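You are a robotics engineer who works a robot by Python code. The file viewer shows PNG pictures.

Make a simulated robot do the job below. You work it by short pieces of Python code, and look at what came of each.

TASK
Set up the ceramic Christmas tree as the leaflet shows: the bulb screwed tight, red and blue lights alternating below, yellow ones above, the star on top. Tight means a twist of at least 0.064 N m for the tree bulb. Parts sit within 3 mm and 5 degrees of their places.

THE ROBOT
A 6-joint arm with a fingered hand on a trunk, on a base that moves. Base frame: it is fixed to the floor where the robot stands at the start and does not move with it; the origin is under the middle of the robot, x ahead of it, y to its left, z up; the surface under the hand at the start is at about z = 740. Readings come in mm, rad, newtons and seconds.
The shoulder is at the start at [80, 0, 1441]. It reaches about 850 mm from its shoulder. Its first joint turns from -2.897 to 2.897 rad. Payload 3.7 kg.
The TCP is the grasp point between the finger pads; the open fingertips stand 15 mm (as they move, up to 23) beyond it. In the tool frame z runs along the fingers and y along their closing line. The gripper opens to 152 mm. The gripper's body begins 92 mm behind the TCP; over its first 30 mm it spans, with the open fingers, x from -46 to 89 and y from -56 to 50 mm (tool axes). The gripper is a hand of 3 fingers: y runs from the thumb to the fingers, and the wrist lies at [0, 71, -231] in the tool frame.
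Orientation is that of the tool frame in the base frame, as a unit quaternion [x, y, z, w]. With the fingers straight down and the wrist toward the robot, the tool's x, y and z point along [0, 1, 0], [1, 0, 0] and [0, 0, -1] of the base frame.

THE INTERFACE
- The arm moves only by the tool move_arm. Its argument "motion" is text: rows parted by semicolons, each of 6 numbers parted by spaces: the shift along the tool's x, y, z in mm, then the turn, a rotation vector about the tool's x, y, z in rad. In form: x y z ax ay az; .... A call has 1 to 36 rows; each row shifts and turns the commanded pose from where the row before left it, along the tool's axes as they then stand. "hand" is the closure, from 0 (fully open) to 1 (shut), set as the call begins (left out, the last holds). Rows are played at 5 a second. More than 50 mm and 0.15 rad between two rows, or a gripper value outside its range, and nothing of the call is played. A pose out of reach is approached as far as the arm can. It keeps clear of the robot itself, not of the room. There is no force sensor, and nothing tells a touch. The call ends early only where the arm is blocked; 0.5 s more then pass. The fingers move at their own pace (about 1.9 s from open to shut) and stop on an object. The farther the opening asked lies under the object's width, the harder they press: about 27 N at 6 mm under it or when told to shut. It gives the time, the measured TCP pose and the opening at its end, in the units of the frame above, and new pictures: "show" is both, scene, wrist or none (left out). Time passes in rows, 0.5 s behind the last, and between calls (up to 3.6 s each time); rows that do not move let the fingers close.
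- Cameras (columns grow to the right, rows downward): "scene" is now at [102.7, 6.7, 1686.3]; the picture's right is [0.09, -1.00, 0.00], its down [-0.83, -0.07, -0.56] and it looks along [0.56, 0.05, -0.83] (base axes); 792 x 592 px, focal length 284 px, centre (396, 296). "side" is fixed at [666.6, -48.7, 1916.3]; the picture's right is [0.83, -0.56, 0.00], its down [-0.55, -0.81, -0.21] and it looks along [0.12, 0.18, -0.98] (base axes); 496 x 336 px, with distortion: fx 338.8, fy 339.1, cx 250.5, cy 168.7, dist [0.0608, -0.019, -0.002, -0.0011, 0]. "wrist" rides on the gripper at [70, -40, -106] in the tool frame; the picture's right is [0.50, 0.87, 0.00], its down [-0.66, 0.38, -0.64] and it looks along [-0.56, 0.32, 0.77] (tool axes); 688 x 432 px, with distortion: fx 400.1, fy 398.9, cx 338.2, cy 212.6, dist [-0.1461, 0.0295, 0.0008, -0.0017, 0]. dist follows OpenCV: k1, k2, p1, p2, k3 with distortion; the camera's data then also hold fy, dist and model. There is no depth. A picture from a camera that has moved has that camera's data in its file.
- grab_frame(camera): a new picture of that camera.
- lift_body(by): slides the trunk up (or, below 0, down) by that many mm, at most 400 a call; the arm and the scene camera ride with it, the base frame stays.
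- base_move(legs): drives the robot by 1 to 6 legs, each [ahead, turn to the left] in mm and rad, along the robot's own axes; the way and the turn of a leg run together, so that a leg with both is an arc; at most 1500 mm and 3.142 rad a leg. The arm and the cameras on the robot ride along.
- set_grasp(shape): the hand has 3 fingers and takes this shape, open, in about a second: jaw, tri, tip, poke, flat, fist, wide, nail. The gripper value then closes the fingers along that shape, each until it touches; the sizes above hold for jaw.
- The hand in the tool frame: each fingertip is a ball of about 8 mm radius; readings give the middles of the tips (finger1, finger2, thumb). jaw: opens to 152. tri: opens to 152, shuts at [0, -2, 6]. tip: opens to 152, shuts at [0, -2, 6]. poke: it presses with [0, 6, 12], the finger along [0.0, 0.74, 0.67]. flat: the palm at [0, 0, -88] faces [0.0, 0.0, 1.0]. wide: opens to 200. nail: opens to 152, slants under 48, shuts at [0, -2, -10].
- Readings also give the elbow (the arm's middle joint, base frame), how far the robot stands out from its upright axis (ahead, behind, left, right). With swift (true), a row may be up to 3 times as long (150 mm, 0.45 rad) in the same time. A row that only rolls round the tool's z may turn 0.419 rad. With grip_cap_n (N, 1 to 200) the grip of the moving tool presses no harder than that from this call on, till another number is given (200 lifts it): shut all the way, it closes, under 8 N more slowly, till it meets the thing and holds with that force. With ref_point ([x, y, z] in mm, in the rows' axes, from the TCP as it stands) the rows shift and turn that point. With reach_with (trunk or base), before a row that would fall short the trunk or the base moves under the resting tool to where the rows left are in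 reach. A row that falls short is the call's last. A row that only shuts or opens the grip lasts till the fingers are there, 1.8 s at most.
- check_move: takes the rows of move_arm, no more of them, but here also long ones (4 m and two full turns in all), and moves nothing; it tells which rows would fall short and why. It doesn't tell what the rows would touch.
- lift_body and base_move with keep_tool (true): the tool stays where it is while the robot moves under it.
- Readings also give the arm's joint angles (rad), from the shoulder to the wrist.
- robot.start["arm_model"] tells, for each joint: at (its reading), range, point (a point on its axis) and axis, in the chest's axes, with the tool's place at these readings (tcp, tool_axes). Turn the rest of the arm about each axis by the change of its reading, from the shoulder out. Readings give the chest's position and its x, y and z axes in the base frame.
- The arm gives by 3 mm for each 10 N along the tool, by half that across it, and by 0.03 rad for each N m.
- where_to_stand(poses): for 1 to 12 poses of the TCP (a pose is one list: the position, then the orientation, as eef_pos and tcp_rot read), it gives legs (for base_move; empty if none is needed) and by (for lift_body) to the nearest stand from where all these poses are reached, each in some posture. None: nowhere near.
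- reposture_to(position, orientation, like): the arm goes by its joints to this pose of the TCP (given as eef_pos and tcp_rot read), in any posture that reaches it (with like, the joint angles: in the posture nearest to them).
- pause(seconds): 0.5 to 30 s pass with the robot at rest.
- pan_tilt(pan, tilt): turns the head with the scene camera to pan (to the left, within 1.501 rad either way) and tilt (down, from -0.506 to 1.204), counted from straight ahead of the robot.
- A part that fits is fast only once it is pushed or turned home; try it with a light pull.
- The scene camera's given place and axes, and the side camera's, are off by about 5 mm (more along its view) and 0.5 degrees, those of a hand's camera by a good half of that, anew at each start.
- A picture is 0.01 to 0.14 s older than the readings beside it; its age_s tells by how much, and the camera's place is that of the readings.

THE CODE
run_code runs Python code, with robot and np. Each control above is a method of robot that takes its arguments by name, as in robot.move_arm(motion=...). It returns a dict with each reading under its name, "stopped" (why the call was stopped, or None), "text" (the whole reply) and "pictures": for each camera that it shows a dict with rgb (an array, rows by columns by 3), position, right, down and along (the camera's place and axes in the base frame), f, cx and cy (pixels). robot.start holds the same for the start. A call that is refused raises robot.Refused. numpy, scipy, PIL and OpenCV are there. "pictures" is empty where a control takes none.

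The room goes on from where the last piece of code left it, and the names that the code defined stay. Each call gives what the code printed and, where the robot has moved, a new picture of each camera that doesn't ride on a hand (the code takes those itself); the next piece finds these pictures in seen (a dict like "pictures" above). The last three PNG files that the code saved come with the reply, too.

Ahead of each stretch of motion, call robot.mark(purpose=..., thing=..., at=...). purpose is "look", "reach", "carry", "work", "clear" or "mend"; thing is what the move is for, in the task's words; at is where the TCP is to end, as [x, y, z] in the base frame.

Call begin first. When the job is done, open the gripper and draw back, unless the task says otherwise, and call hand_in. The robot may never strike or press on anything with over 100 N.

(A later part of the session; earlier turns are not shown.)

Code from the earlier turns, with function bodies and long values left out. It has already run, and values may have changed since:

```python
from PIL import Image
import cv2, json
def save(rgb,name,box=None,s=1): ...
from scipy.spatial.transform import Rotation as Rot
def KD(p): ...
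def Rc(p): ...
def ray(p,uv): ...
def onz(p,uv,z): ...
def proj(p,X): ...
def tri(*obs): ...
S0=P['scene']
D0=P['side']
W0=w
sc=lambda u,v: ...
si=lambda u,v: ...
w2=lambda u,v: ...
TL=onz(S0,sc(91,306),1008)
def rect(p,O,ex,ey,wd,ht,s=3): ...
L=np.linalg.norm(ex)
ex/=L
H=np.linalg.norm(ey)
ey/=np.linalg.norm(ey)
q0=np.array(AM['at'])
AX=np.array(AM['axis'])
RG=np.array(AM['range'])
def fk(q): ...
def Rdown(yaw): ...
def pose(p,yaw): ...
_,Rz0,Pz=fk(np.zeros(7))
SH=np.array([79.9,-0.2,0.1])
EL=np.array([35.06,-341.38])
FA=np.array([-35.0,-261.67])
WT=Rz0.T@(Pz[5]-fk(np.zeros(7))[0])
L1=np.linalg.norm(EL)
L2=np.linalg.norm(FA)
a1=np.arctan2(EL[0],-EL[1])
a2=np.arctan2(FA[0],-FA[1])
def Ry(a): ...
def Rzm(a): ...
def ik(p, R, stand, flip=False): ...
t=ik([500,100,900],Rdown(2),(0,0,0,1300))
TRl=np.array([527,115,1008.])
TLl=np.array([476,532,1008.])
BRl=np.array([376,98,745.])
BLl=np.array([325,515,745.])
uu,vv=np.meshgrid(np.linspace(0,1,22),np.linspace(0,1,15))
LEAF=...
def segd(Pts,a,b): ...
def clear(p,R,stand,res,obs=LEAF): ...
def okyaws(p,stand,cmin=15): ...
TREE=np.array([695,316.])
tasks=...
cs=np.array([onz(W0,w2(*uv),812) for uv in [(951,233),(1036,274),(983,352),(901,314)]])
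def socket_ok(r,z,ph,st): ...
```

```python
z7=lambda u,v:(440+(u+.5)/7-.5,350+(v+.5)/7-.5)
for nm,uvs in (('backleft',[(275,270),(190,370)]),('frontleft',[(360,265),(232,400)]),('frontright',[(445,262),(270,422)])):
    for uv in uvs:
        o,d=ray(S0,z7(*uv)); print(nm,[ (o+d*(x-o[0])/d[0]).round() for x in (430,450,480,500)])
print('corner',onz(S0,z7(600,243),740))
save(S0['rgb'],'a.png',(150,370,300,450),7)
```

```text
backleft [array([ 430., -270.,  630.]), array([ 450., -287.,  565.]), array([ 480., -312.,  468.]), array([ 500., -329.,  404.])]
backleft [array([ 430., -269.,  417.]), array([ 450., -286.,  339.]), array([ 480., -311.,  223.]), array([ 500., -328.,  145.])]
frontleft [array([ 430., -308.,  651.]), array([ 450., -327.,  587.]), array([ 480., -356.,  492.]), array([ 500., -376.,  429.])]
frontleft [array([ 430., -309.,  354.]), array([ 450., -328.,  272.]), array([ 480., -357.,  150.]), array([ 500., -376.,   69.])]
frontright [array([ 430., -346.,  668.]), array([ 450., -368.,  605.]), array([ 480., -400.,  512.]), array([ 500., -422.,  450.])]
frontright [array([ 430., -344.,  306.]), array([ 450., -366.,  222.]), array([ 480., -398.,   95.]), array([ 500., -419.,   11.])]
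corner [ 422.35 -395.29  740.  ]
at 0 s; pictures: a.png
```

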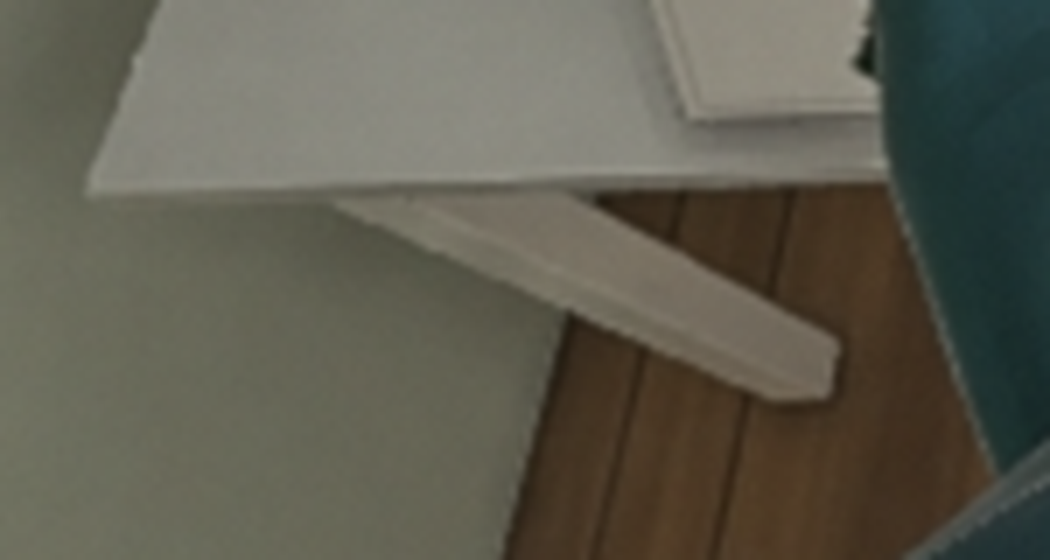

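```python
print(onz(W0,(50,36),260))
for cz in (1400,1420,1441):
    st=(345,-35,-0.2,cz)
    print(cz,'pick',okyaws([729,-232,800],st),'\n screw',okyaws([695,316,845],st),'\n  ',okyaws([695,316,830],st),'\n above',okyaws([695,316,900],st))
st=(345,-35,-0.2,1441)
for z in (1090,1000,900,800):
  for y in (90,105,120,130):
    r=ik([729,-232,z],Rdown(np.radians(y)),st); print(z,y,r[0],r[1],round(r[3],2),round(r[4]))
pr=Rzm(0.2)@np.array([729-345,-232+35,0]);print(pr)
```

```text
[ -48.46 -115.97  260.  ]
1400 pick [-180, -165, -150, -135, -120, -105, -90, 30, 45, 60, 75, 90, 105, 120, 135, 165] 
 screw [-180, -165, -150, -135, -105, -90, -75, -60, -45, -30, -15, 0, 105, 120, 135, 150, 165] 
   [-180, -165, -105, -90, -75, -60, -45, -30, -15, 120, 135, 150, 165] 
 above [-180, -165, -150, -105, -90, -75, -60, -45, -30, 135, 150, 165]
1420 pick [-180, -165, -150, -135, -120, -105, -90, -75, 15, 30, 45, 60, 75, 90, 105, 120, 135, 165] 
 screw [-180, -165, -150, -135, -105, -90, -75, -60, -45, -30, -15, 120, 135, 150, 165] 
   [-180, -165, -150, -135, -105, -90, -75, -60, -45, -30, 135, 150, 165] 
 above [-180, -165, -150, -135, -105, -90, -75, -60, -45, -30, -15, 120, 135, 150, 165]
1441 pick [-180, -165, -150, -135, -120, -105, -90, -75, -60, -45, -30, -15, 0, 15, 30, 45, 60, 75, 90, 105, 120, 135, 165] 
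 screw [-180, -165, -150, -135, -120, -105, -90, -75, -60, -45, -30, 135, 150, 165] 
   [-180, -165, -150, -135, -120, -105, -90, -75, -60, -45, 150, 165] 
 above [-180, -165, -150, -135, -105, -90, -75, -60, -45, -30, -15, 0, 105, 120, 135, 150, 165]
1090 90 [ 0.15  0.33  0.    2.19 -0.77 -2.09 -2.45] [ 557.96  -99.62 1129.22] -0.08 347
1090 105 [ 0.17  0.29  0.    2.25 -0.61 -2.   -2.62] [ 546.29  -99.26 1124.38] 0.01 331
1090 120 [ 0.22  0.26  0.    2.3  -0.42 -1.94 -2.79] [ 535.9  -100.92 1120.79] 0.07 319
1090 130 [ 0.25  0.25  0.    2.32 -0.28 -1.91 -2.91] [ 530.15 -103.11 1119.17] 0.1 314
1000 90 [ 0.15  0.16  0.    2.01 -0.68 -1.83 -2.21] [ 508.11  -81.65 1109.99] 0.18 387
1000 105 [ 0.17  0.12  0.    2.07 -0.55 -1.71 -2.42] [ 493.82  -78.71 1106.39] 0.3 374
1000 120 [ 0.22  0.09  0.    2.12 -0.39 -1.61 -2.65] [ 481.84  -76.99 1103.96] 0.36 363
1000 130 [ 0.25  0.07  0.    2.14 -0.26 -1.56 -2.81] [ 475.8   -76.65 1102.94] 0.19 358
900 90 [ 0.15  0.08  0.    1.73 -0.65 -1.54 -1.99] [ 481.96  -72.22 1103.64] 0.47 449
900 105 [ 0.17  0.03  0.    1.78 -0.55 -1.39 -2.22] [ 466.45  -67.99 1101.07] 0.62 438
900 120 [ 0.22 -0.    0.    1.83 -0.41 -1.25 -2.5 ] [ 453.92  -64.63 1099.56] 0.51 429
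900 130 [ 0.25 -0.02  0.    1.85 -0.29 -1.18 -2.7 ] [ 447.9   -63.06 1099.02] 0.3 425
800 90 [ 0.15  0.11  0.    1.31 -0.7  -1.23 -1.74] [ 490.87  -75.43 1105.53] 0.78 524
800 105 [ 0.17  0.06  0.    1.37 -0.63 -1.06 -1.99] [ 474.13  -71.   1102.3 ] 0.94 514
800 120 [ 0.22  0.02  0.    1.42 -0.5  -0.91 -2.3 ] [ 460.82  -67.69 1100.39] 0.7 506
800 130 [ 0.25 -0.    0.    1.44 -0.37 -0.82 -2.56] [ 454.46  -66.26 1099.68] 0.45 502
[ 415.48 -116.78    0.  ]
at 0 s; pictures: none, as the robot has not moved
```

```python
st0=(0,0,0,1441.1)
p1=[415,-117,1070];y1=np.radians(120)+0.2
r1=ik(p1,Rdown(y1),st0);print(r1)
for s in np.linspace(0,1,11):
    q=q0+(r1[0]-q0)*s;p,R,pts=fk(q);p=p+[0,0,1441];pts=pts+[0,0,1441]
    tips=[p+R@np.array(t) for t in ([73,42,6],[-73,42,6],[0,-84,6],[90,-50,-106])]
    print(round(s,1),p,[round(np.linalg.norm(LEAF-t,axis=1).min()) for t in tips],round(min(segd(LEAF,pts[3],pts[5]),segd(LEAF,pts[1],pts[3]))))
```

```text
(array([ 0.22,  0.22,  0.  ,  2.27, -0.41, -1.86, -2.76]), array([ 184.67,  -23.38, 1115.23]), array([ 368.19,  -63.98, 1300.62]), np.float64(0.14523042593016644), np.float64(327.0149422931094))
0.0 [ 478.9  360.5 1090.5] [83, 78, 127, 197] 317
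0.1 [ 540.79  354.55 1075.15] [113, 107, 62, 181] 312
0.2 [ 588.01  335.15 1069.29] [136, 160, 30, 163] 301
0.3 [ 618.06  302.95 1068.3 ] [141, 198, 53, 142] 285
0.4 [ 630.48  259.58 1068.12] [127, 215, 77, 121] 268
0.5 [ 626.42  206.97 1066.25] [99, 208, 86, 104] 256
0.6 [ 607.81  147.12 1062.19] [66, 181, 90, 114] 256
0.7 [ 576.54   82.02 1057.43] [56, 139, 123, 175] 269
0.8 [ 533.78   14.03 1054.85] [123, 99, 176, 250] 291
0.9 [ 479.95  -53.68 1057.96] [216, 113, 238, 325] 322
1.0 [ 415.1  -116.95 1069.92] [315, 183, 305, 397] 357
at 0 s; pictures: none, as the robot has not moved
```

```python
p1=[425,-120,1110];y1=np.radians(126)+0.2
r1=ik(p1,Rdown(y1),st0);print(r1)
mins=[]
for s in np.linspace(0,1,41):
    q=q0+(r1[0]-q0)*s;p,R,pts=fk(q);p=p+[0,0,1441]
    mins.append(min(np.linalg.norm(LEAF-(p+R@np.array(t)),axis=1).min() for t in ([73,42,6],[-73,42,6],[0,-84,6])))
print(min(mins))
assert min(mins)>33 and r1[3]>0.03
robot.mark(purpose='reach',thing='tree bulb',at=p1)
r=robot.reposture_to(position=p1,orientation=pose(p1,y1)[3:],like=[float(x) for x in r1[0]])
print(r['text'])
W1=robot.grab_frame(camera='wrist')['pictures']['wrist'];S1=robot.grab_frame(camera='scene')['pictures']['scene']
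save(W1['rgb'],'w.png',s=2)
save(rect(S1,TL-10*ex-10*ey,ex,ey,L+20,H+20),'a.png')
```

```text
(array([ 0.24,  0.33,  0.  ,  2.3 , -0.34, -1.97, -2.88]), array([ 219.11,  -34.39, 1129.4 ]), array([ 372.9 ,  -72.17, 1340.62]), np.float64(0.03251812428193235), np.float64(318.03159522891406))
45.20859300152177
time: 4.5
eef_pos: [423.8, -120.3, 1111.6]
tcp_rot: [-0.403, 0.915, 0.001, 0.001]
finger_gap: 151.7
shape: jaw
fingertips: [[73.6, 42.3, 5.6], [-73.1, 41.2, 5.9], [-0.9, -84.6, 5.9]]
joint angles: [0.244, 0.33, 0.0, 2.307, -0.339, -1.981, -2.887]
elbow: [217.9, -35.2, 1131.0]
trunk travel left (down, up): [-801.0, 39.0]
robot x, y, heading: [-0.9, 1.0, 0.003]
stands out: [500.0, 268.0, 304.0, 304.0]
chest position: [-0.2, 0.6, 1440.0]
chest axes: [[1.0, 0.0, 0.0001], [0.0, 1.0, 0.0], [-0.0001, 0.0, 1.0]]
head pan, tilt: [0.089, 0.979]
at 4 s; pictures: scene, side, w.png, a.png
```

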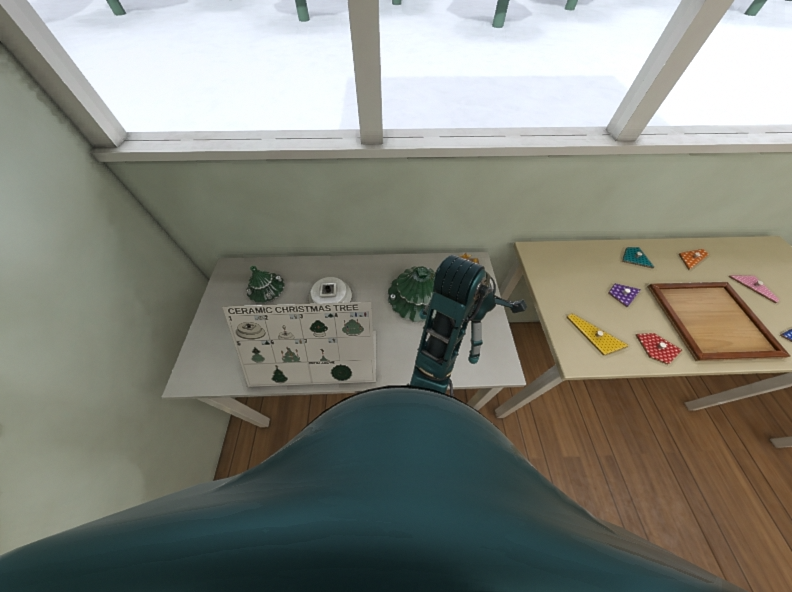

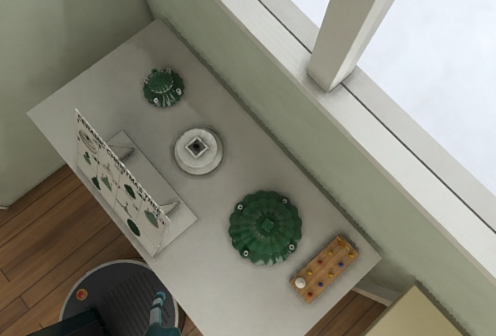

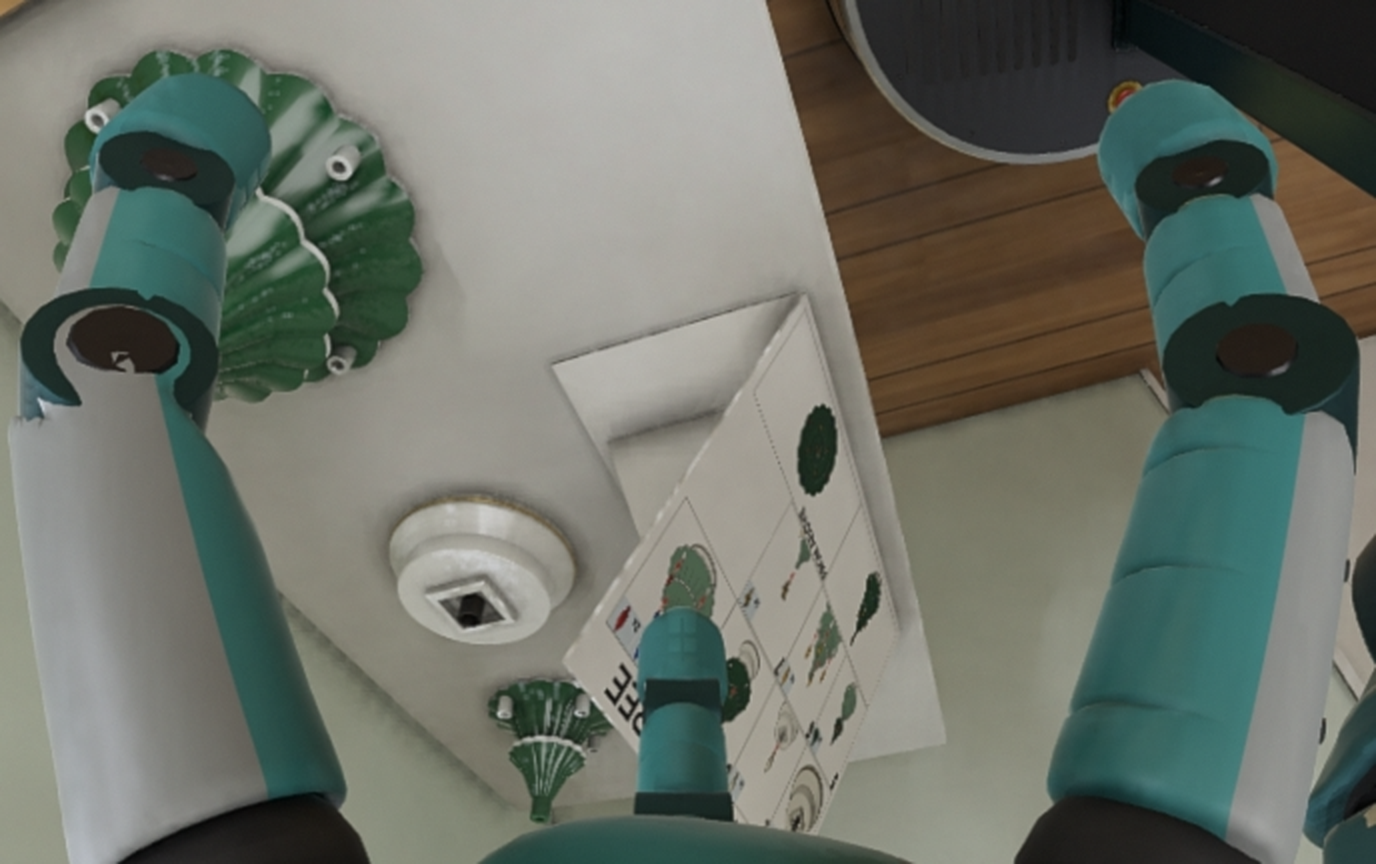

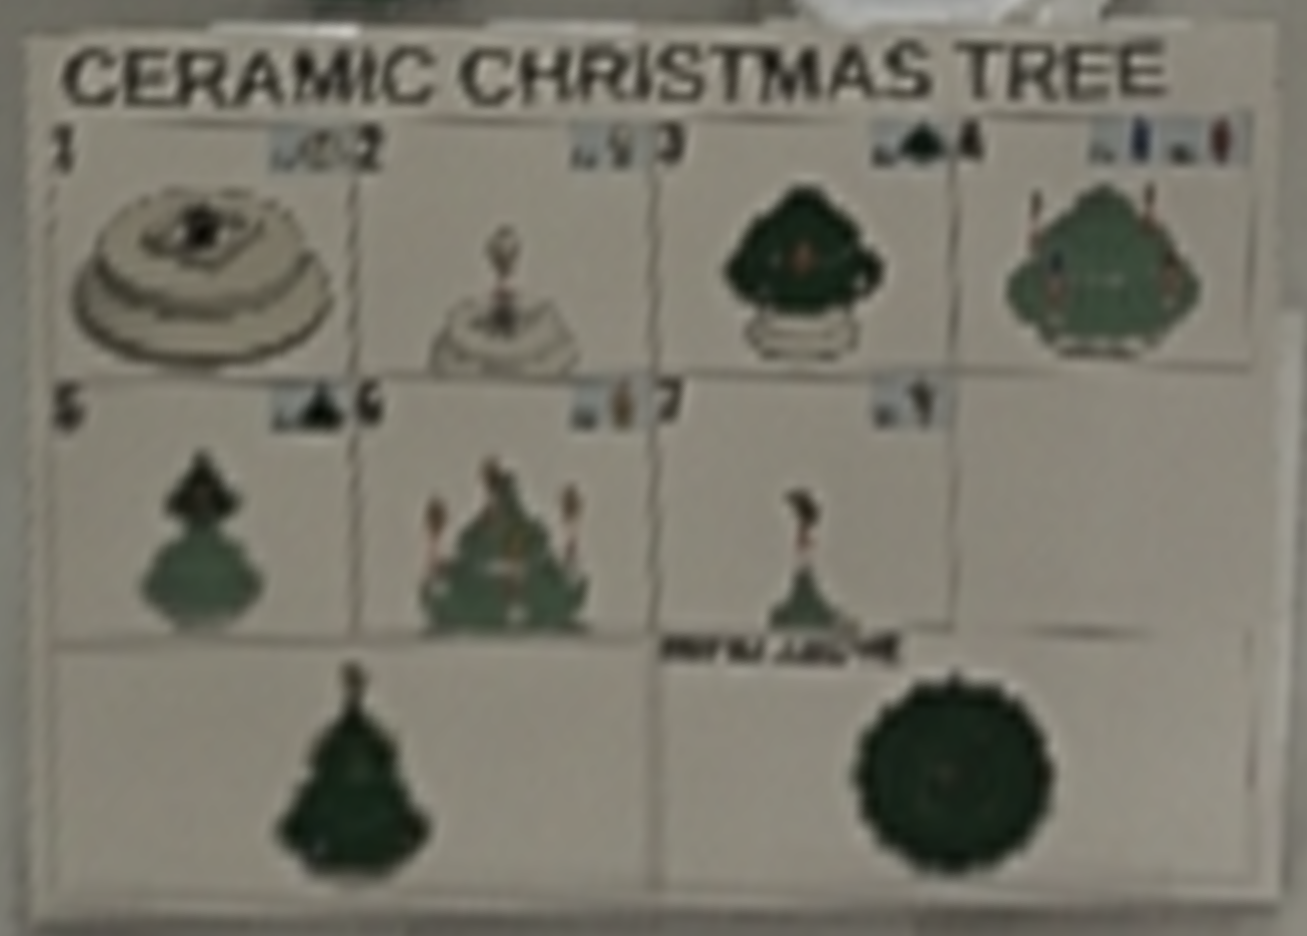

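```python
print('leaf TR',tri((W0,w2(503,692)),(W1,w2(565,660)),(D0,si(484,768))))
print('leaf BR',tri((W1,w2(803,296)),(D0,si(412,908))))
print('sock1',tri((W0,w2(746,518)),(W1,w2(338,367))),'sock2',tri((W0,w2(592,585)),(W1,w2(340,170))))
print('collar',[tri((W0,w2(*a)),(W1,w2(*b))) for a,b in [((951,233),(516,618)),((1036,274),(462,629)),((983,352),(425,598)),((901,314),(484,578))]])
robot.mark(purpose='reach',thing='tree bulb',at=[738,-237,1110])
r=robot.base_move(legs=[[345,-0.205]]);print(r['text'])
W2=robot.grab_frame(camera='wrist')['pictures']['wrist'];S2=r['pictures']['scene']
save(W2['rgb'],'w.png',s=2)
```

```text
leaf TR (array([ 527.83,  113.74, 1002.86]), array([2.81, 4.52, 6.04]))
leaf BR (array([379.28,  95.73, 747.55]), array([5.39, 5.39]))
sock1 (array([710.58,  64.57, 770.01]), array([0.48, 0.48])) sock2 (array([642.23, -68.77, 770.32]), array([1.51, 1.51]))
collar [(array([670.25, 335.58, 794.33]), array([0.41, 0.41])), (array([727.84, 343.21, 795.05]), array([2.53, 2.53])), (array([736.33, 287.02, 800.54]), array([1.49, 1.49])), (array([679.27, 278.95, 793.42]), array([0.85, 0.85]))]
time: 7.4
eef_pos: [738.3, -239.5, 1109.7]
tcp_rot: [-0.308, 0.951, 0.002, 0.001]
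finger_gap: 151.7
shape: jaw
fingertips: [[73.6, 42.3, 5.6], [-73.1, 41.2, 5.9], [-0.9, -84.6, 5.9]]
joint angles: [0.243, 0.332, 0.0, 2.304, -0.339, -1.981, -2.885]
elbow: [554.4, -116.6, 1127.6]
trunk travel left (down, up): [-800.0, 40.0]
robot x, y, heading: [343.7, -32.6, -0.202]
stands out: [501.0, 268.0, 304.0, 304.0]
chest position: [346.4, -35.1, 1440.4]
chest axes: [[0.979, -0.2041, -0.0002], [0.2041, 0.979, 0.0], [0.0002, -0.0001, 1.0]]
head pan, tilt: [0.089, 0.979]
at 7 s; pictures: scene, side, w.png
```

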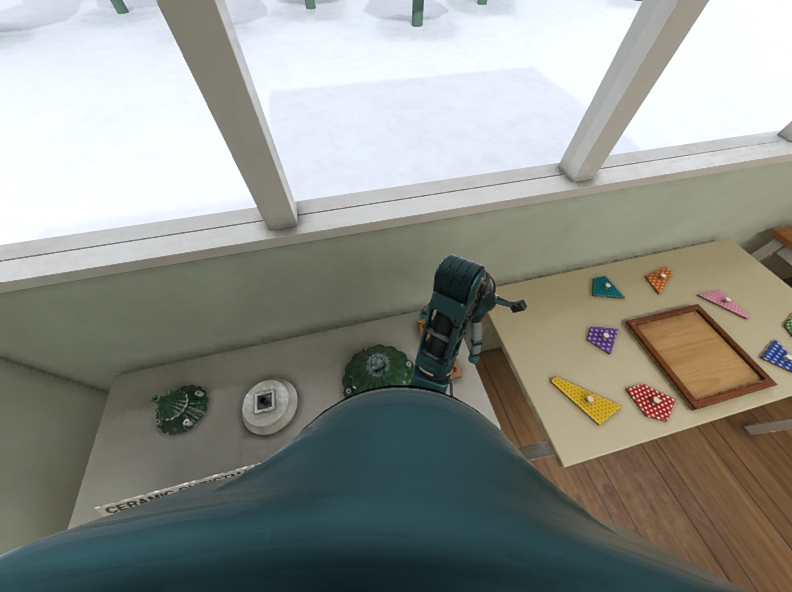

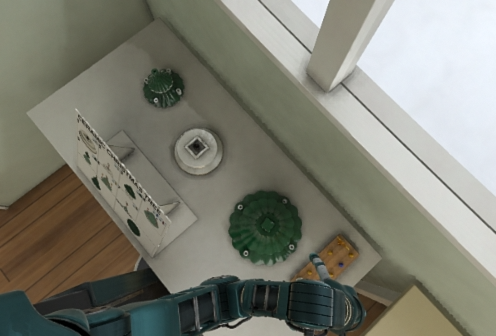

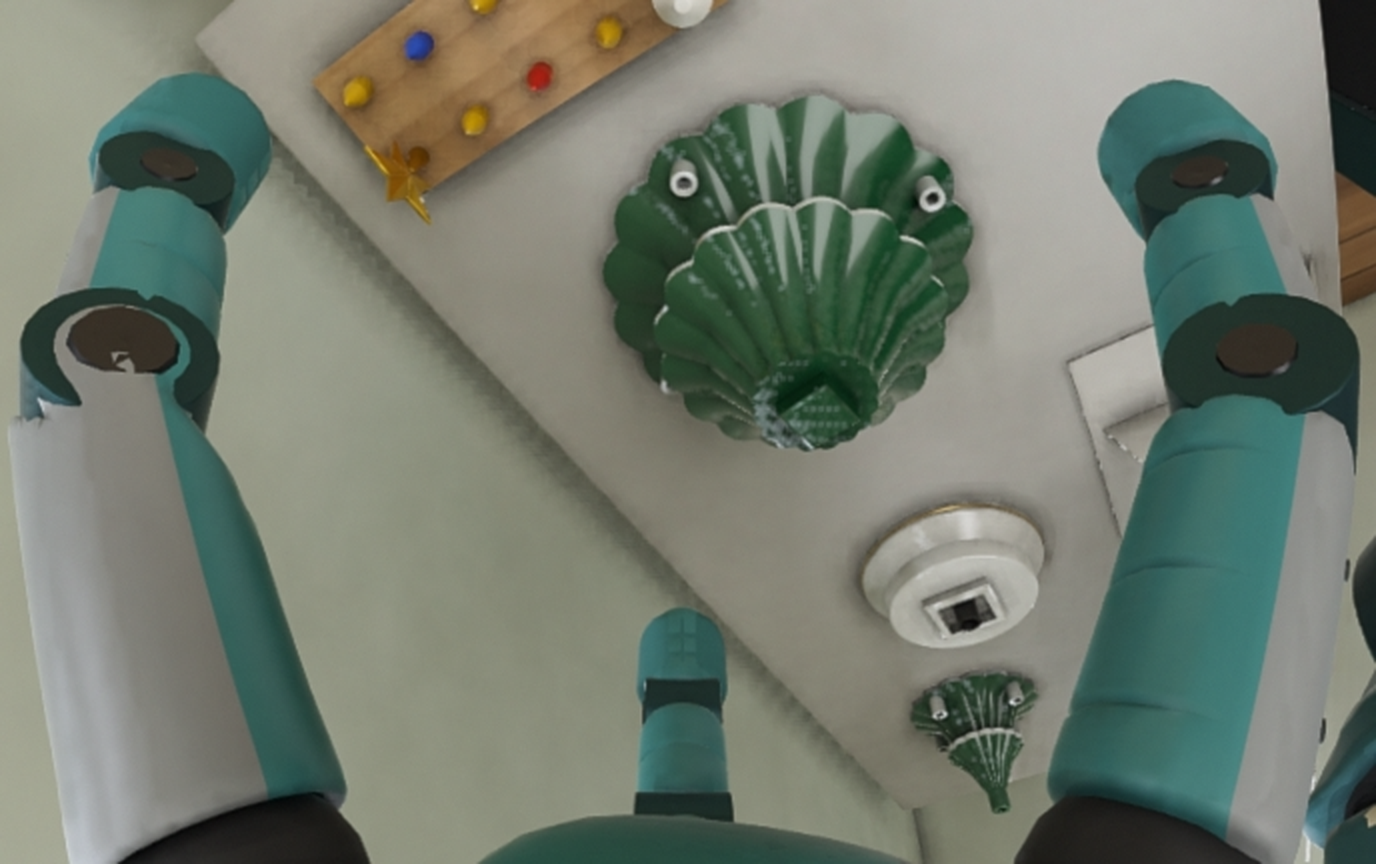

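```python
LAST=r
def cur(r=None):
    r=r or LAST
    return np.array(r['eef_pos'],float),Rot.from_quat(r['tcp_rot']).as_matrix()
def yaw_of(R): return np.degrees(np.arctan2(R[1,1],R[0,1]))
def stand(r=None):
    r=r or LAST;c=r['chest position'];a=r['chest axes'][0];return (c[0],c[1],np.arctan2(a[1],a[0]),c[2])
def rows_from(poses,p,R):
    out=[]
    for pp,RR in poses:
        out.append(np.r_[R.T@(pp-p),Rot.from_matrix(R.T@RR).as_rotvec()]);p,R=pp,RR
    return out
def txt(rows): return '; '.join(' '.join('%.4f'%v for v in r) for r in rows)
def path(wps,p,R,step=40,astep=0.14,blend=0):
    # wps: list of (pos, yaw deg unwrapped); polyline with rounded corners, evenly timed
    y0=yaw_of(R); y0+=360*round((YAW[0]-y0)/360)
    N=np.array([np.r_[p,y0]]+[np.r_[a,b] for a,b in wps],float)
    def ln(d): return np.maximum(np.linalg.norm(d[...,:3],axis=-1)/step,np.abs(np.radians(d[...,3]))/astep)
    pts=[N[0]]
    for i in range(1,len(N)-1):
        a,b,c=N[i-1],N[i],N[i+1];la=np.linalg.norm((a-b)[:3]);lc=np.linalg.norm((c-b)[:3])
        if blend>0 and min(la,lc)>1:
            A=b+(a-b)*min(blend/la,.5);C=b+(c-b)*min(blend/lc,.5)
            pts+=[(1-t)**2*A+2*t*(1-t)*b+t*t*C for t in np.linspace(0,1,9)]
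        else: pts.append(b)
    pts=np.array(pts+[N[-1]]);s=np.r_[0,np.cumsum(ln(np.diff(pts,axis=0))+1e-9)]
    n=max(1,int(np.ceil(s[-1]-1e-6)))
    ts=np.linspace(0,s[-1],n+1)[1:]
    if n>=4:
        wts=np.r_[0.5,np.ones(n-1),0.5];ts=np.cumsum(wts)/wts.sum()*s[-1]
    Q=np.array([np.interp(ts,s,pts[:,k]) for k in range(4)]).T
    return [(q[:3],Rdown(np.radians(q[3]))) for q in Q]
YAW=[yaw_of(cur()[1])]
CMD=list(cur())
def vet(poses,st=None,verbose=True):
    st=st or stand();m=9;c=999;dm=0;q7=None
    for i,(pp,RR) in enumerate(poses):
        r=ik(pp,RR,st)
        if r is None: print('unreachable row',i,pp);return False
        if q7 is not None and abs(r[0][6]-q7)>1: print('j7 wrap',i);return False
        q7=r[0][6];m=min(m,r[3]);c=min(c,clear(pp,RR,st,r));dm=max(dm,r[4])
    if verbose: print('vet: rows',len(poses),'joint margin %.2f leaflet %.0f reach %.0f'%(m,c,dm))
    return m>0.015 and c>5 and dm<604
def status(r=None):
    r=r or LAST;p,R=cur(r)
    e=Rot.from_matrix(R@CMD[1].T).as_rotvec()
    print('t %.1f'%r['time'],'tcp',p,'yaw %.1f'%yaw_of(R),'meas-cmd',p-CMD[0],'rot mrad',(e*1e3).round(1),'gap',r['finger_gap'],'chest z',r['chest position'][2],'stopped',r['stopped'])
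def go(wps,hand=None,step=40,astep=0.14,blend=0,hold=0,check=True,**kw):
    global LAST
    poses=path(wps,CMD[0],CMD[1],step,astep,blend)
    ok=vet(poses)
    if check: assert ok
    rows=rows_from(poses,*CMD)+[np.zeros(6)]*hold
    if hand is not None: kw['hand']=float(hand)
    for i in range(0,len(rows),36):
        LAST=robot.move_arm(motion=txt(rows[i:i+36]),**kw)
        if LAST['stopped']: print(LAST['text']);break
    CMD[0],CMD[1]=poses[-1];YAW[0]=wps[-1][1]
    status();return LAST
VIEWS={'W0':(W0,robot.start),'W1':(W1,None),'W2':(W2,r)}
def wpic(name,s=2,box=None,fn='w.png'):
    p=robot.grab_frame(camera='wrist')['pictures']['wrist'];VIEWS[name]=(p,LAST);save(p['rgb'],fn,box,s);return p
print('bulb',tri((W0,w2(597,720)),(W2,w2(683,0)),(D0,si(1001,1012))))
robot.mark(purpose='reach',thing='tree bulb',at=[736,-236,900])
go([([736,-236,900],120)],hand=0.55)
print(LAST['text'])
W3=wpic('W3')
```

```text
bulb (array([ 731.49, -236.2 ,  791.4 ]), array([0.09, 3.81, 3.89]))
vet: rows 7 joint margin 0.10 leaflet 150 reach 433
t 9.2 tcp [ 734.6 -236.2  897.9] yaw 120.2 meas-cmd [-1.4 -0.2 -2.1] rot mrad [-0.9 -4.4  2.8] gap 72.0 chest z 1440.4 stopped None
time: 9.2
eef_pos: [734.6, -236.2, 897.9]
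tcp_rot: [-0.26, 0.965, -0.001, 0.002]
finger_gap: 72.0
shape: jaw
fingertips: [[36.5, 21.1, 5.5], [-36.8, 21.5, 6.2], [0.0, -47.6, 6.4]]
joint angles: [0.218, 0.009, 0.0, 1.806, -0.407, -1.241, -2.503]
elbow: [460.0, -66.9, 1097.1]
joints allow a turn about the tool's z of: [1.222, -0.349]
trunk travel left (down, up): [-800.0, 40.0]
robot x, y, heading: [343.7, -32.6, -0.202]
stands out: [483.0, 268.0, 304.0, 304.0]
chest position: [346.2, -35.1, 1440.4]
chest axes: [[0.9789, -0.2041, -0.0001], [0.2041, 0.9789, 0.0001], [0.0, -0.0001, 1.0]]
head pan, tilt: [0.089, 0.979]
at 9 s; pictures: scene, side, w.png
```

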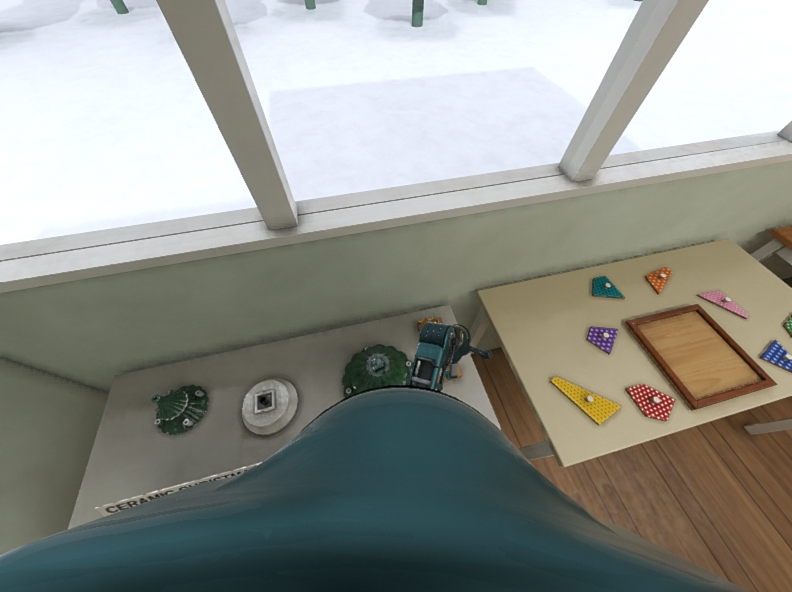

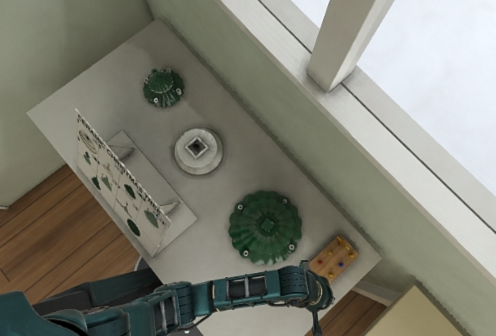

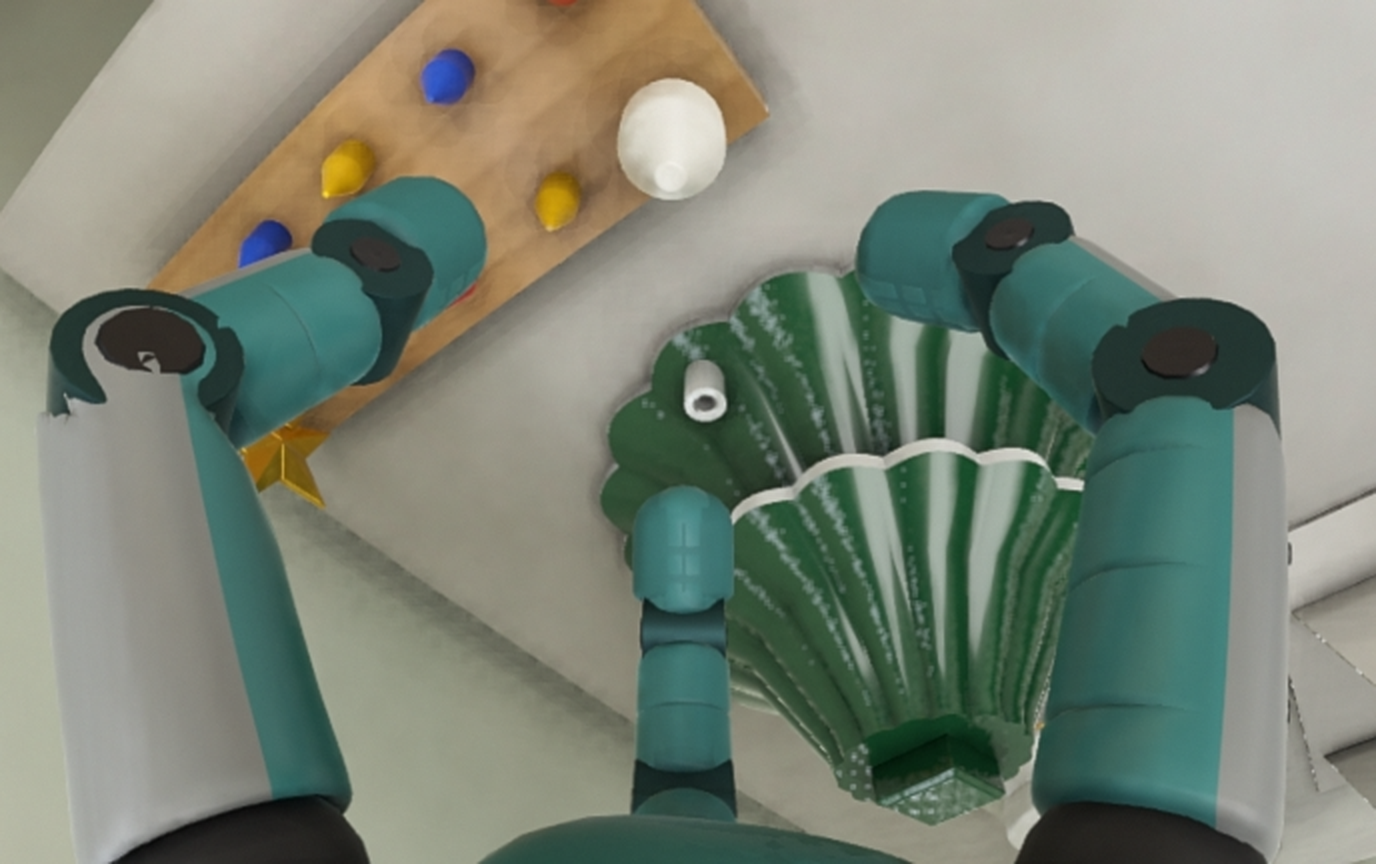

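```python
from PIL import ImageDraw
VIEWS['W1']=(W1,{'eef_pos':[423.8,-120.3,1111.6],'tcp_rot':[-0.403,0.915,0.001,0.001]})
def montage(items,fn='m.png',half=14,s=8,cols=6):
    n=len(items);wd=(2*half+1)*s;rowsn=(n+cols-1)//cols
    M=Image.new('RGB',(cols*(wd+4),rowsn*(wd+4)))
    for i,(lab,rgb,uv) in enumerate(items):
        A=np.array([[1/s,0,uv[0]-(wd/2-.5)/s],[0,1/s,uv[1]-(wd/2-.5)/s]])
        c=cv2.warpAffine(rgb,A,(wd,wd),flags=cv2.INTER_CUBIC|cv2.WARP_INVERSE_MAP)
        im=Image.fromarray(c);d=ImageDraw.Draw(im);m=wd/2-.5
        for a,b in ((4,12),(-12,-4)):
            d.line([m+a,m,m+b,m],fill=(255,0,255));d.line([m,m+a,m,m+b],fill=(255,0,255))
        d.text((2,2),lab,fill=(255,0,0))
        M.paste(im,((i%cols)*(wd+4),(i//cols)*(wd+4)))
    M.save(fn)
OBS={
('s1','W0'):w2(746,518),('s1','W1'):w2(338,367),
('s2','W0'):w2(592,585),('s2','W1'):w2(340,170),('s2','W2'):w2(931,200),
('s3','W1'):w2(96,122),('s3','W2'):w2(683,183),('s3','W3'):w2(705,402),
('c0','W0'):w2(951,233),('c0','W1'):w2(516,618),('c0','W2'):w2(1006,617),
('c1','W0'):w2(1036,274),('c1','W1'):w2(462,629),('c1','W2'):w2(943,640),
('c2','W0'):w2(983,352),('c2','W1'):w2(425,598),('c2','W2'):w2(924,608),
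('c3','W0'):w2(901,314),('c3','W1'):w2(484,578),('c3','W2'):w2(987,586),
('y1','W2'):w2(609,44),('y1','W3'):w2(553,227),
('tc','W2'):w2(197,41),
('st','W2'):w2(430,223),('st','W3'):w2(324,507),
('u1','W0'):w2(1294,20),('u1','W1'):w2(504,714),('u1','W2'):w2(940,714),
('u2','W1'):w2(581,712),('u2','W2'):w2(1018,700),
('ut','W1'):w2(541,817),('ut','W2'):w2(1001,807),
('lb','W1'):w2(552,364),('lb','W2'):w2(1068,362),
}
montage([(k[0]+k[1],VIEWS[k[1]][0]['rgb'],v) for k,v in OBS.items()],half=12,s=9)
```

```text
at 9 s; pictures: m.png
```

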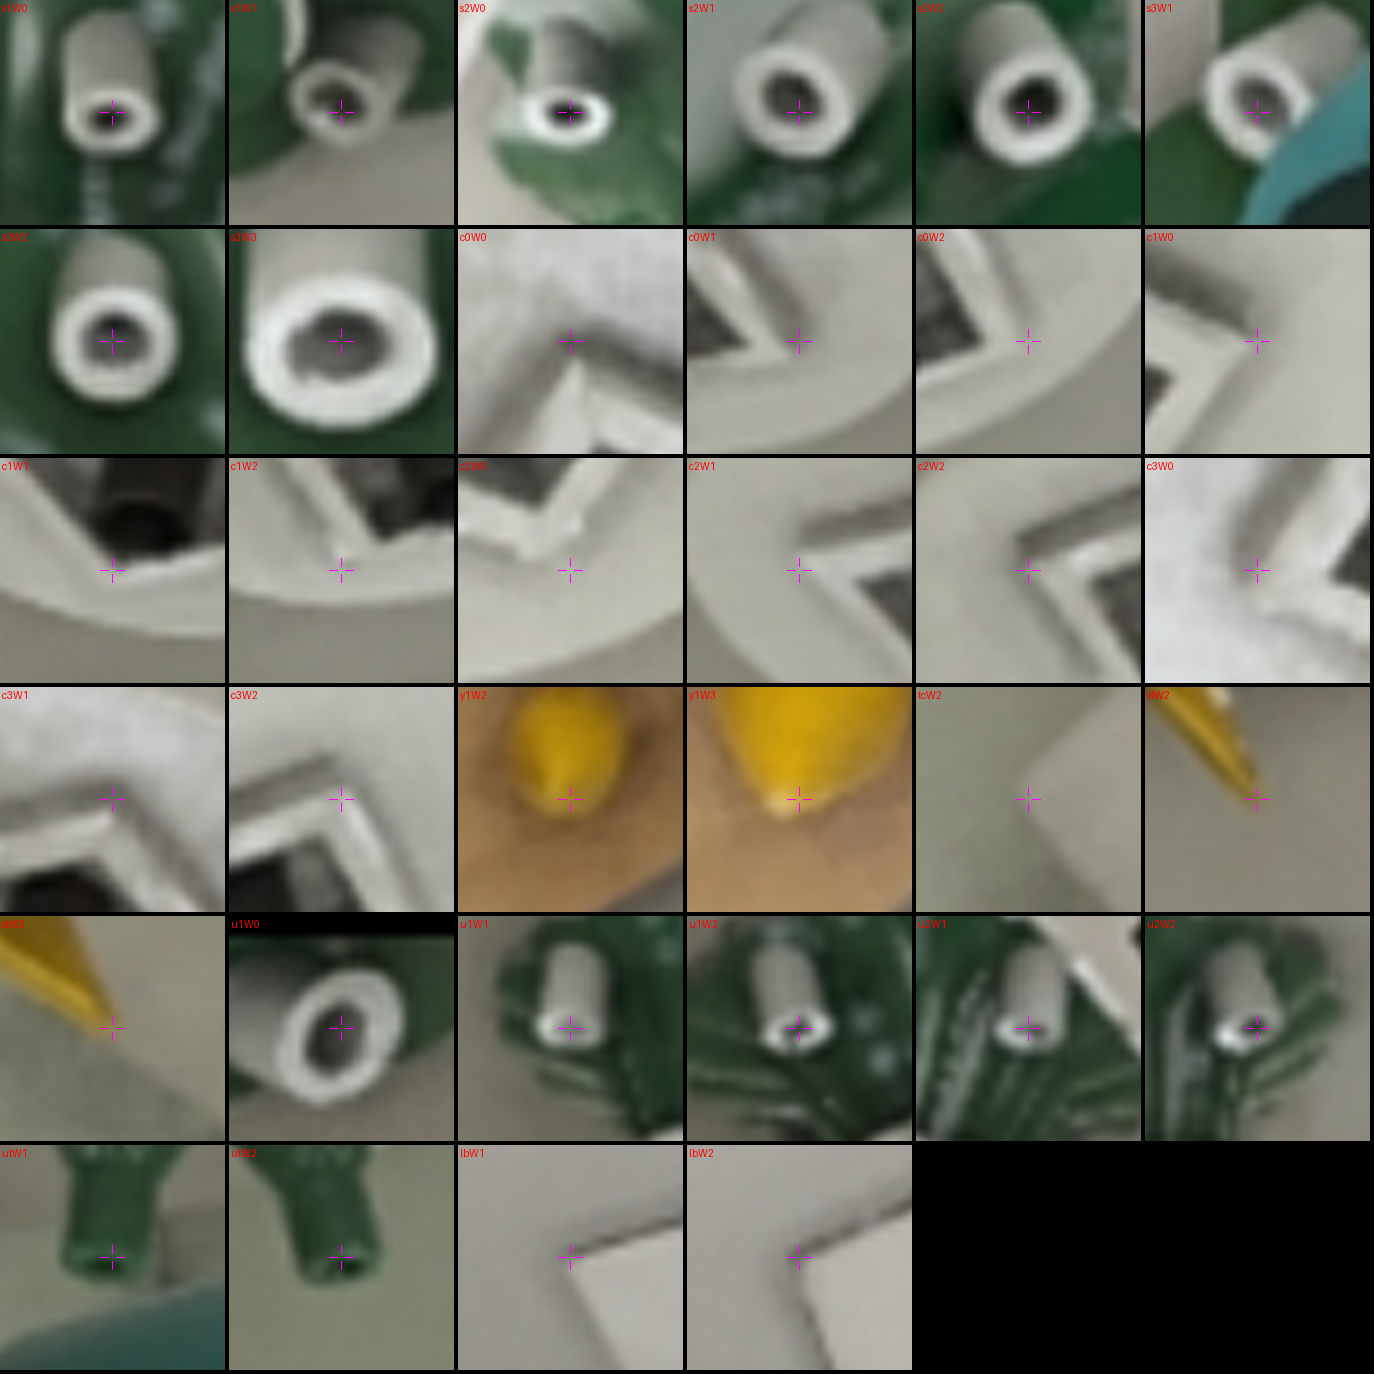

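```python
from scipy.optimize import least_squares
adj={('s1','W0'):(-2,6),('s1','W1'):(-3,-10),('s2','W0'):(-2,4),('s2','W1'):(-5,-11),('s2','W2'):(5,-6),('s3','W1'):(4,-8),('s3','W2'):(2,2),('s3','W3'):(0,8),
('c0','W0'):(25,84),('c0','W1'):(-47,5),('c0','W2'):(-43,5),('c1','W0'):(-82,37),('c1','W1'):(0,-8),('c1','W2'):(37,-27),('c2','W0'):(-29,-58),('c2','W1'):(53,13),('c2','W2'):(55,8),
('c3','W0'):(71,7),('c3','W1'):(-16,58),('c3','W2'):(-21,33),('y1','W2'):(-14,1),('y1','W3'):(-16,4),('st','W2'):(-2,1),('st','W3'):(-2,-2),('u1','W0'):(-2,8),('u1','W1'):(1,0),('u1','W2'):(-2,3),('u2','W1'):(1,3),('u2','W2'):(-8,3),('ut','W1'):(-6,8),('ut','W2'):(0,9),('lb','W1'):(-2,1),('lb','W2'):(-4,3)}
OB={k:np.array(OBS[k])+np.array(a)/9 for k,a in adj.items()}
CAL=np.zeros(6)
def fix(p,cal=None,dv=None):
    cal=CAL if cal is None else cal
    R=Rc(p);pos=np.array(p['position'],float)+R@cal[:3];R=R@Rot.from_rotvec(cal[3:]*1e-3).as_matrix()
    if dv is not None:
        Rv=Rot.from_rotvec(dv[3:]*1e-3).as_matrix();pos=pos+dv[:3];R=Rv@R
    q=dict(p);q.update(position=pos,right=R[:,0],down=R[:,1],along=R[:,2]);return q
PTS={};DV={}
def bundle(OB,extra=None,show=True):
    global CAL
    names=sorted({k[0] for k in OB});vs=sorted({k[1] for k in OB})
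    X0=[]
    for n in names:
        o=[(fix(VIEWS[v][0]),uv) for (m,v),uv in OB.items() if m==n]
        X0.append(PTS[n] if n in PTS else tri(*o)[0])
    x0=np.r_[CAL,np.zeros(6*len(vs)),np.ravel(X0)]
    byv={v:([names.index(k[0]) for k in OB if k[1]==v],np.array([OB[k] for k in OB if k[1]==v])) for v in vs}
    def f(x):
        cal=x[:6];dv=x[6:6+6*len(vs)].reshape(-1,6);X=x[6+6*len(vs):].reshape(-1,3);res=[]
        for j,v in enumerate(vs):
            res.append(((proj(fix(VIEWS[v][0],cal,dv[j]),X[byv[v][0]])-byv[v][1])/0.5).ravel())
        res.append(cal/[2.5,2.5,2.5,5,5,5]);res.append((dv/[.5,.5,.5,1.5,1.5,1.5]).ravel())
        if extra: res.append(extra(cal,dict(zip(names,X))))
        return np.concatenate(res)
    s=least_squares(f,x0,loss='soft_l1',f_scale=2);x=s.x;CAL=x[:6]
    sd=np.sqrt(np.diag(np.linalg.inv(s.jac.T@s.jac)))
    X=x[6+6*len(vs):].reshape(-1,3);SD=sd[6+6*len(vs):].reshape(-1,3)
    for j,v in enumerate(vs): DV[v]=x[6+6*j:12+6*j]
    print('cal',CAL,'+-',sd[:6],'rms px',np.sqrt(np.mean(s.fun[:2*len(OB)]**2))*.5)
    for n,a,b in zip(names,X,SD):
        PTS[n]=a
        if show is True or (show and n in show): print(n,a,b)
    for (n,v),uv in OB.items():
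        e=proj(cam(v),PTS[n])[0]-uv
        if np.linalg.norm(e)>1.3: print('  big',n,v,e)
def cam(v): return fix(VIEWS[v][0],CAL,DV.get(v))
bundle(OB);print(DV)
def overlay_tips(v,fn='a.png',s=2,box=None):
    p,r=VIEWS[v];c=fix(p);t,R=cur(r);im=Image.fromarray(p['rgb']).resize((688*s,432*s),Image.LANCZOS);d=ImageDraw.Draw(im)
    for tip in r['fingertips']:
        X=t+R@np.array(tip);o=X-c['position'];o/=np.linalg.norm(o);a=np.cross(o,[0,0,1]);a/=np.linalg.norm(a);b=np.cross(o,a)
        uv=(proj(c,[X+8*(np.cos(k)*a+np.sin(k)*b) for k in np.linspace(0,6.29,40)])+.5)*s-.5
        d.line([tuple(q) for q in uv],fill=(255,0,0))
    if box: im=im.crop([b*s for b in box])
    im.save(fn)
overlay_tips('W3')
```

```text
cal [-0.32 -0.64 -0.56  3.19 -0.31 -3.81] +- [1.36 2.03 2.18 2.16 2.33 2.6 ] rms px 0.17039273263405863
c0 [677.67 330.82 795.12] [1.05 1.1  3.12]
c1 [721.43 335.42 795.92] [1.11 1.12 3.13]
c2 [727.17 292.88 796.78] [1.04 1.08 3.1 ]
c3 [684.28 286.62 796.9 ] [0.97 1.04 3.08]
lb [572.01 114.89 737.75] [0.93 1.67 3.42]
s1 [711.93  62.95 766.09] [1.03 1.09 3.15]
s2 [643.7  -71.31 766.2 ] [0.88 1.1  3.01]
s3 [ 778.8  -139.62  766.17] [1.11 1.27 3.04]
st [ 915.23 -191.04  800.11] [1.91 1.67 3.29]
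u1 [762.73 535.11 765.13] [1.65 1.68 3.5 ]
u2 [677.51 547.   764.95] [1.73 4.75 4.21]
ut [725.92 584.75 864.73] [1.95 4.85 3.82]
y1 [ 782.56 -233.3   779.11] [1.56 1.58 4.38]
{'W0': array([-0.01,  0.01, -0.09,  0.19,  0.32,  0.05]), 'W1': array([ 0.06,  0.07, -0.01, -0.26, -0.31,  0.67]), 'W2': array([-0.  , -0.27,  0.12, -0.  ,  0.05, -0.59]), 'W3': array([-0.06,  0.2 , -0.01,  0.35,  0.1 ,  0.11])}
at 9 s; pictures: a.png
```

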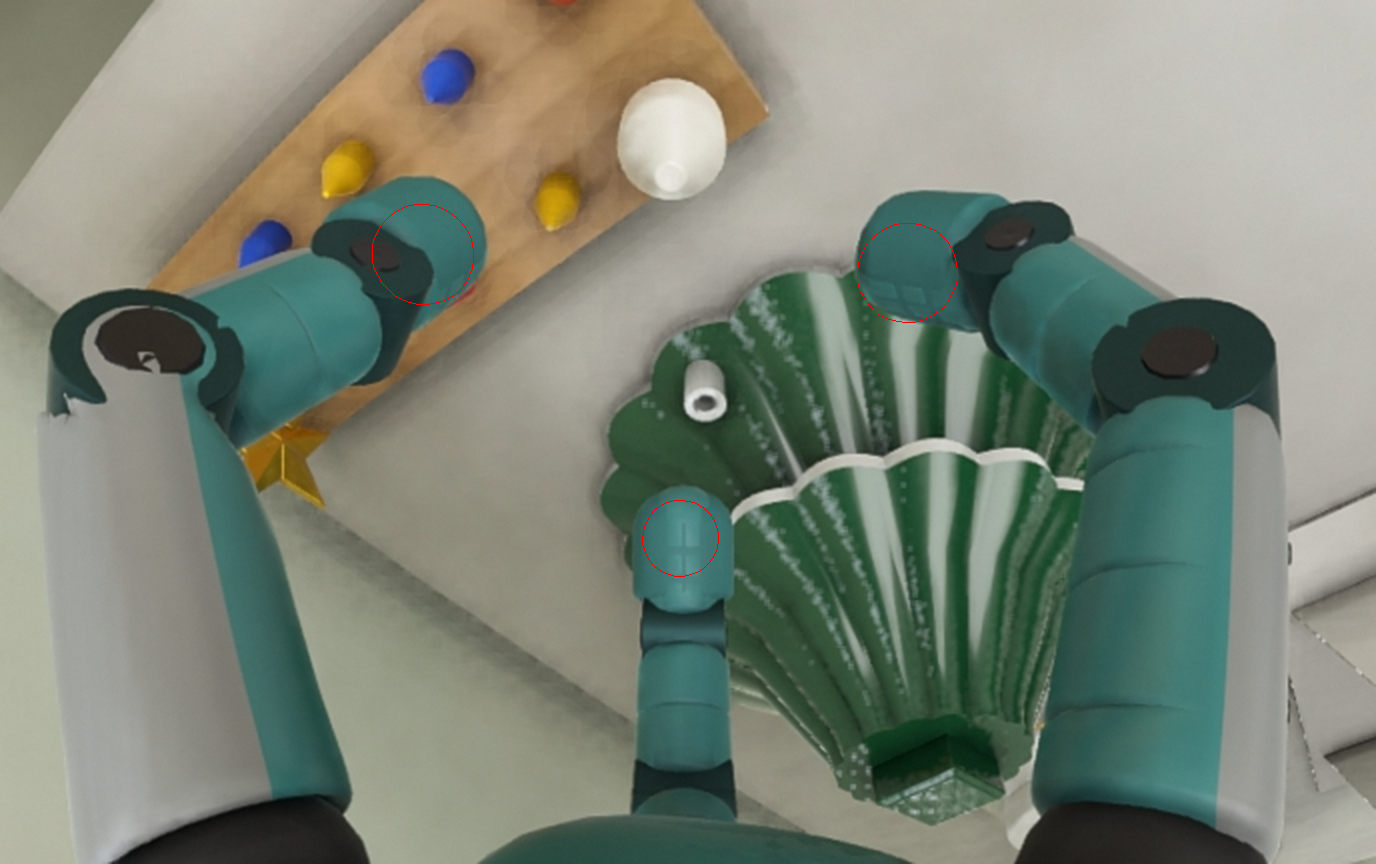

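```python
montage([('W0',W0['rgb'],w2(597,720)),('W2',W2['rgb'],w2(683,10)),('W3',W3['rgb'],w2(672,140))],half=37,s=6,cols=3)
save(W0['rgb'],'a.png',(265,320,405,400),9)
A=rect(W0,TL-10*ex-10*ey,ex,ey,L+20,H+20,s=6)
save(A,'b.png',(850,200,1400,760),2)
```

```text
at 9 s; pictures: m.png, a.png, b.png
```

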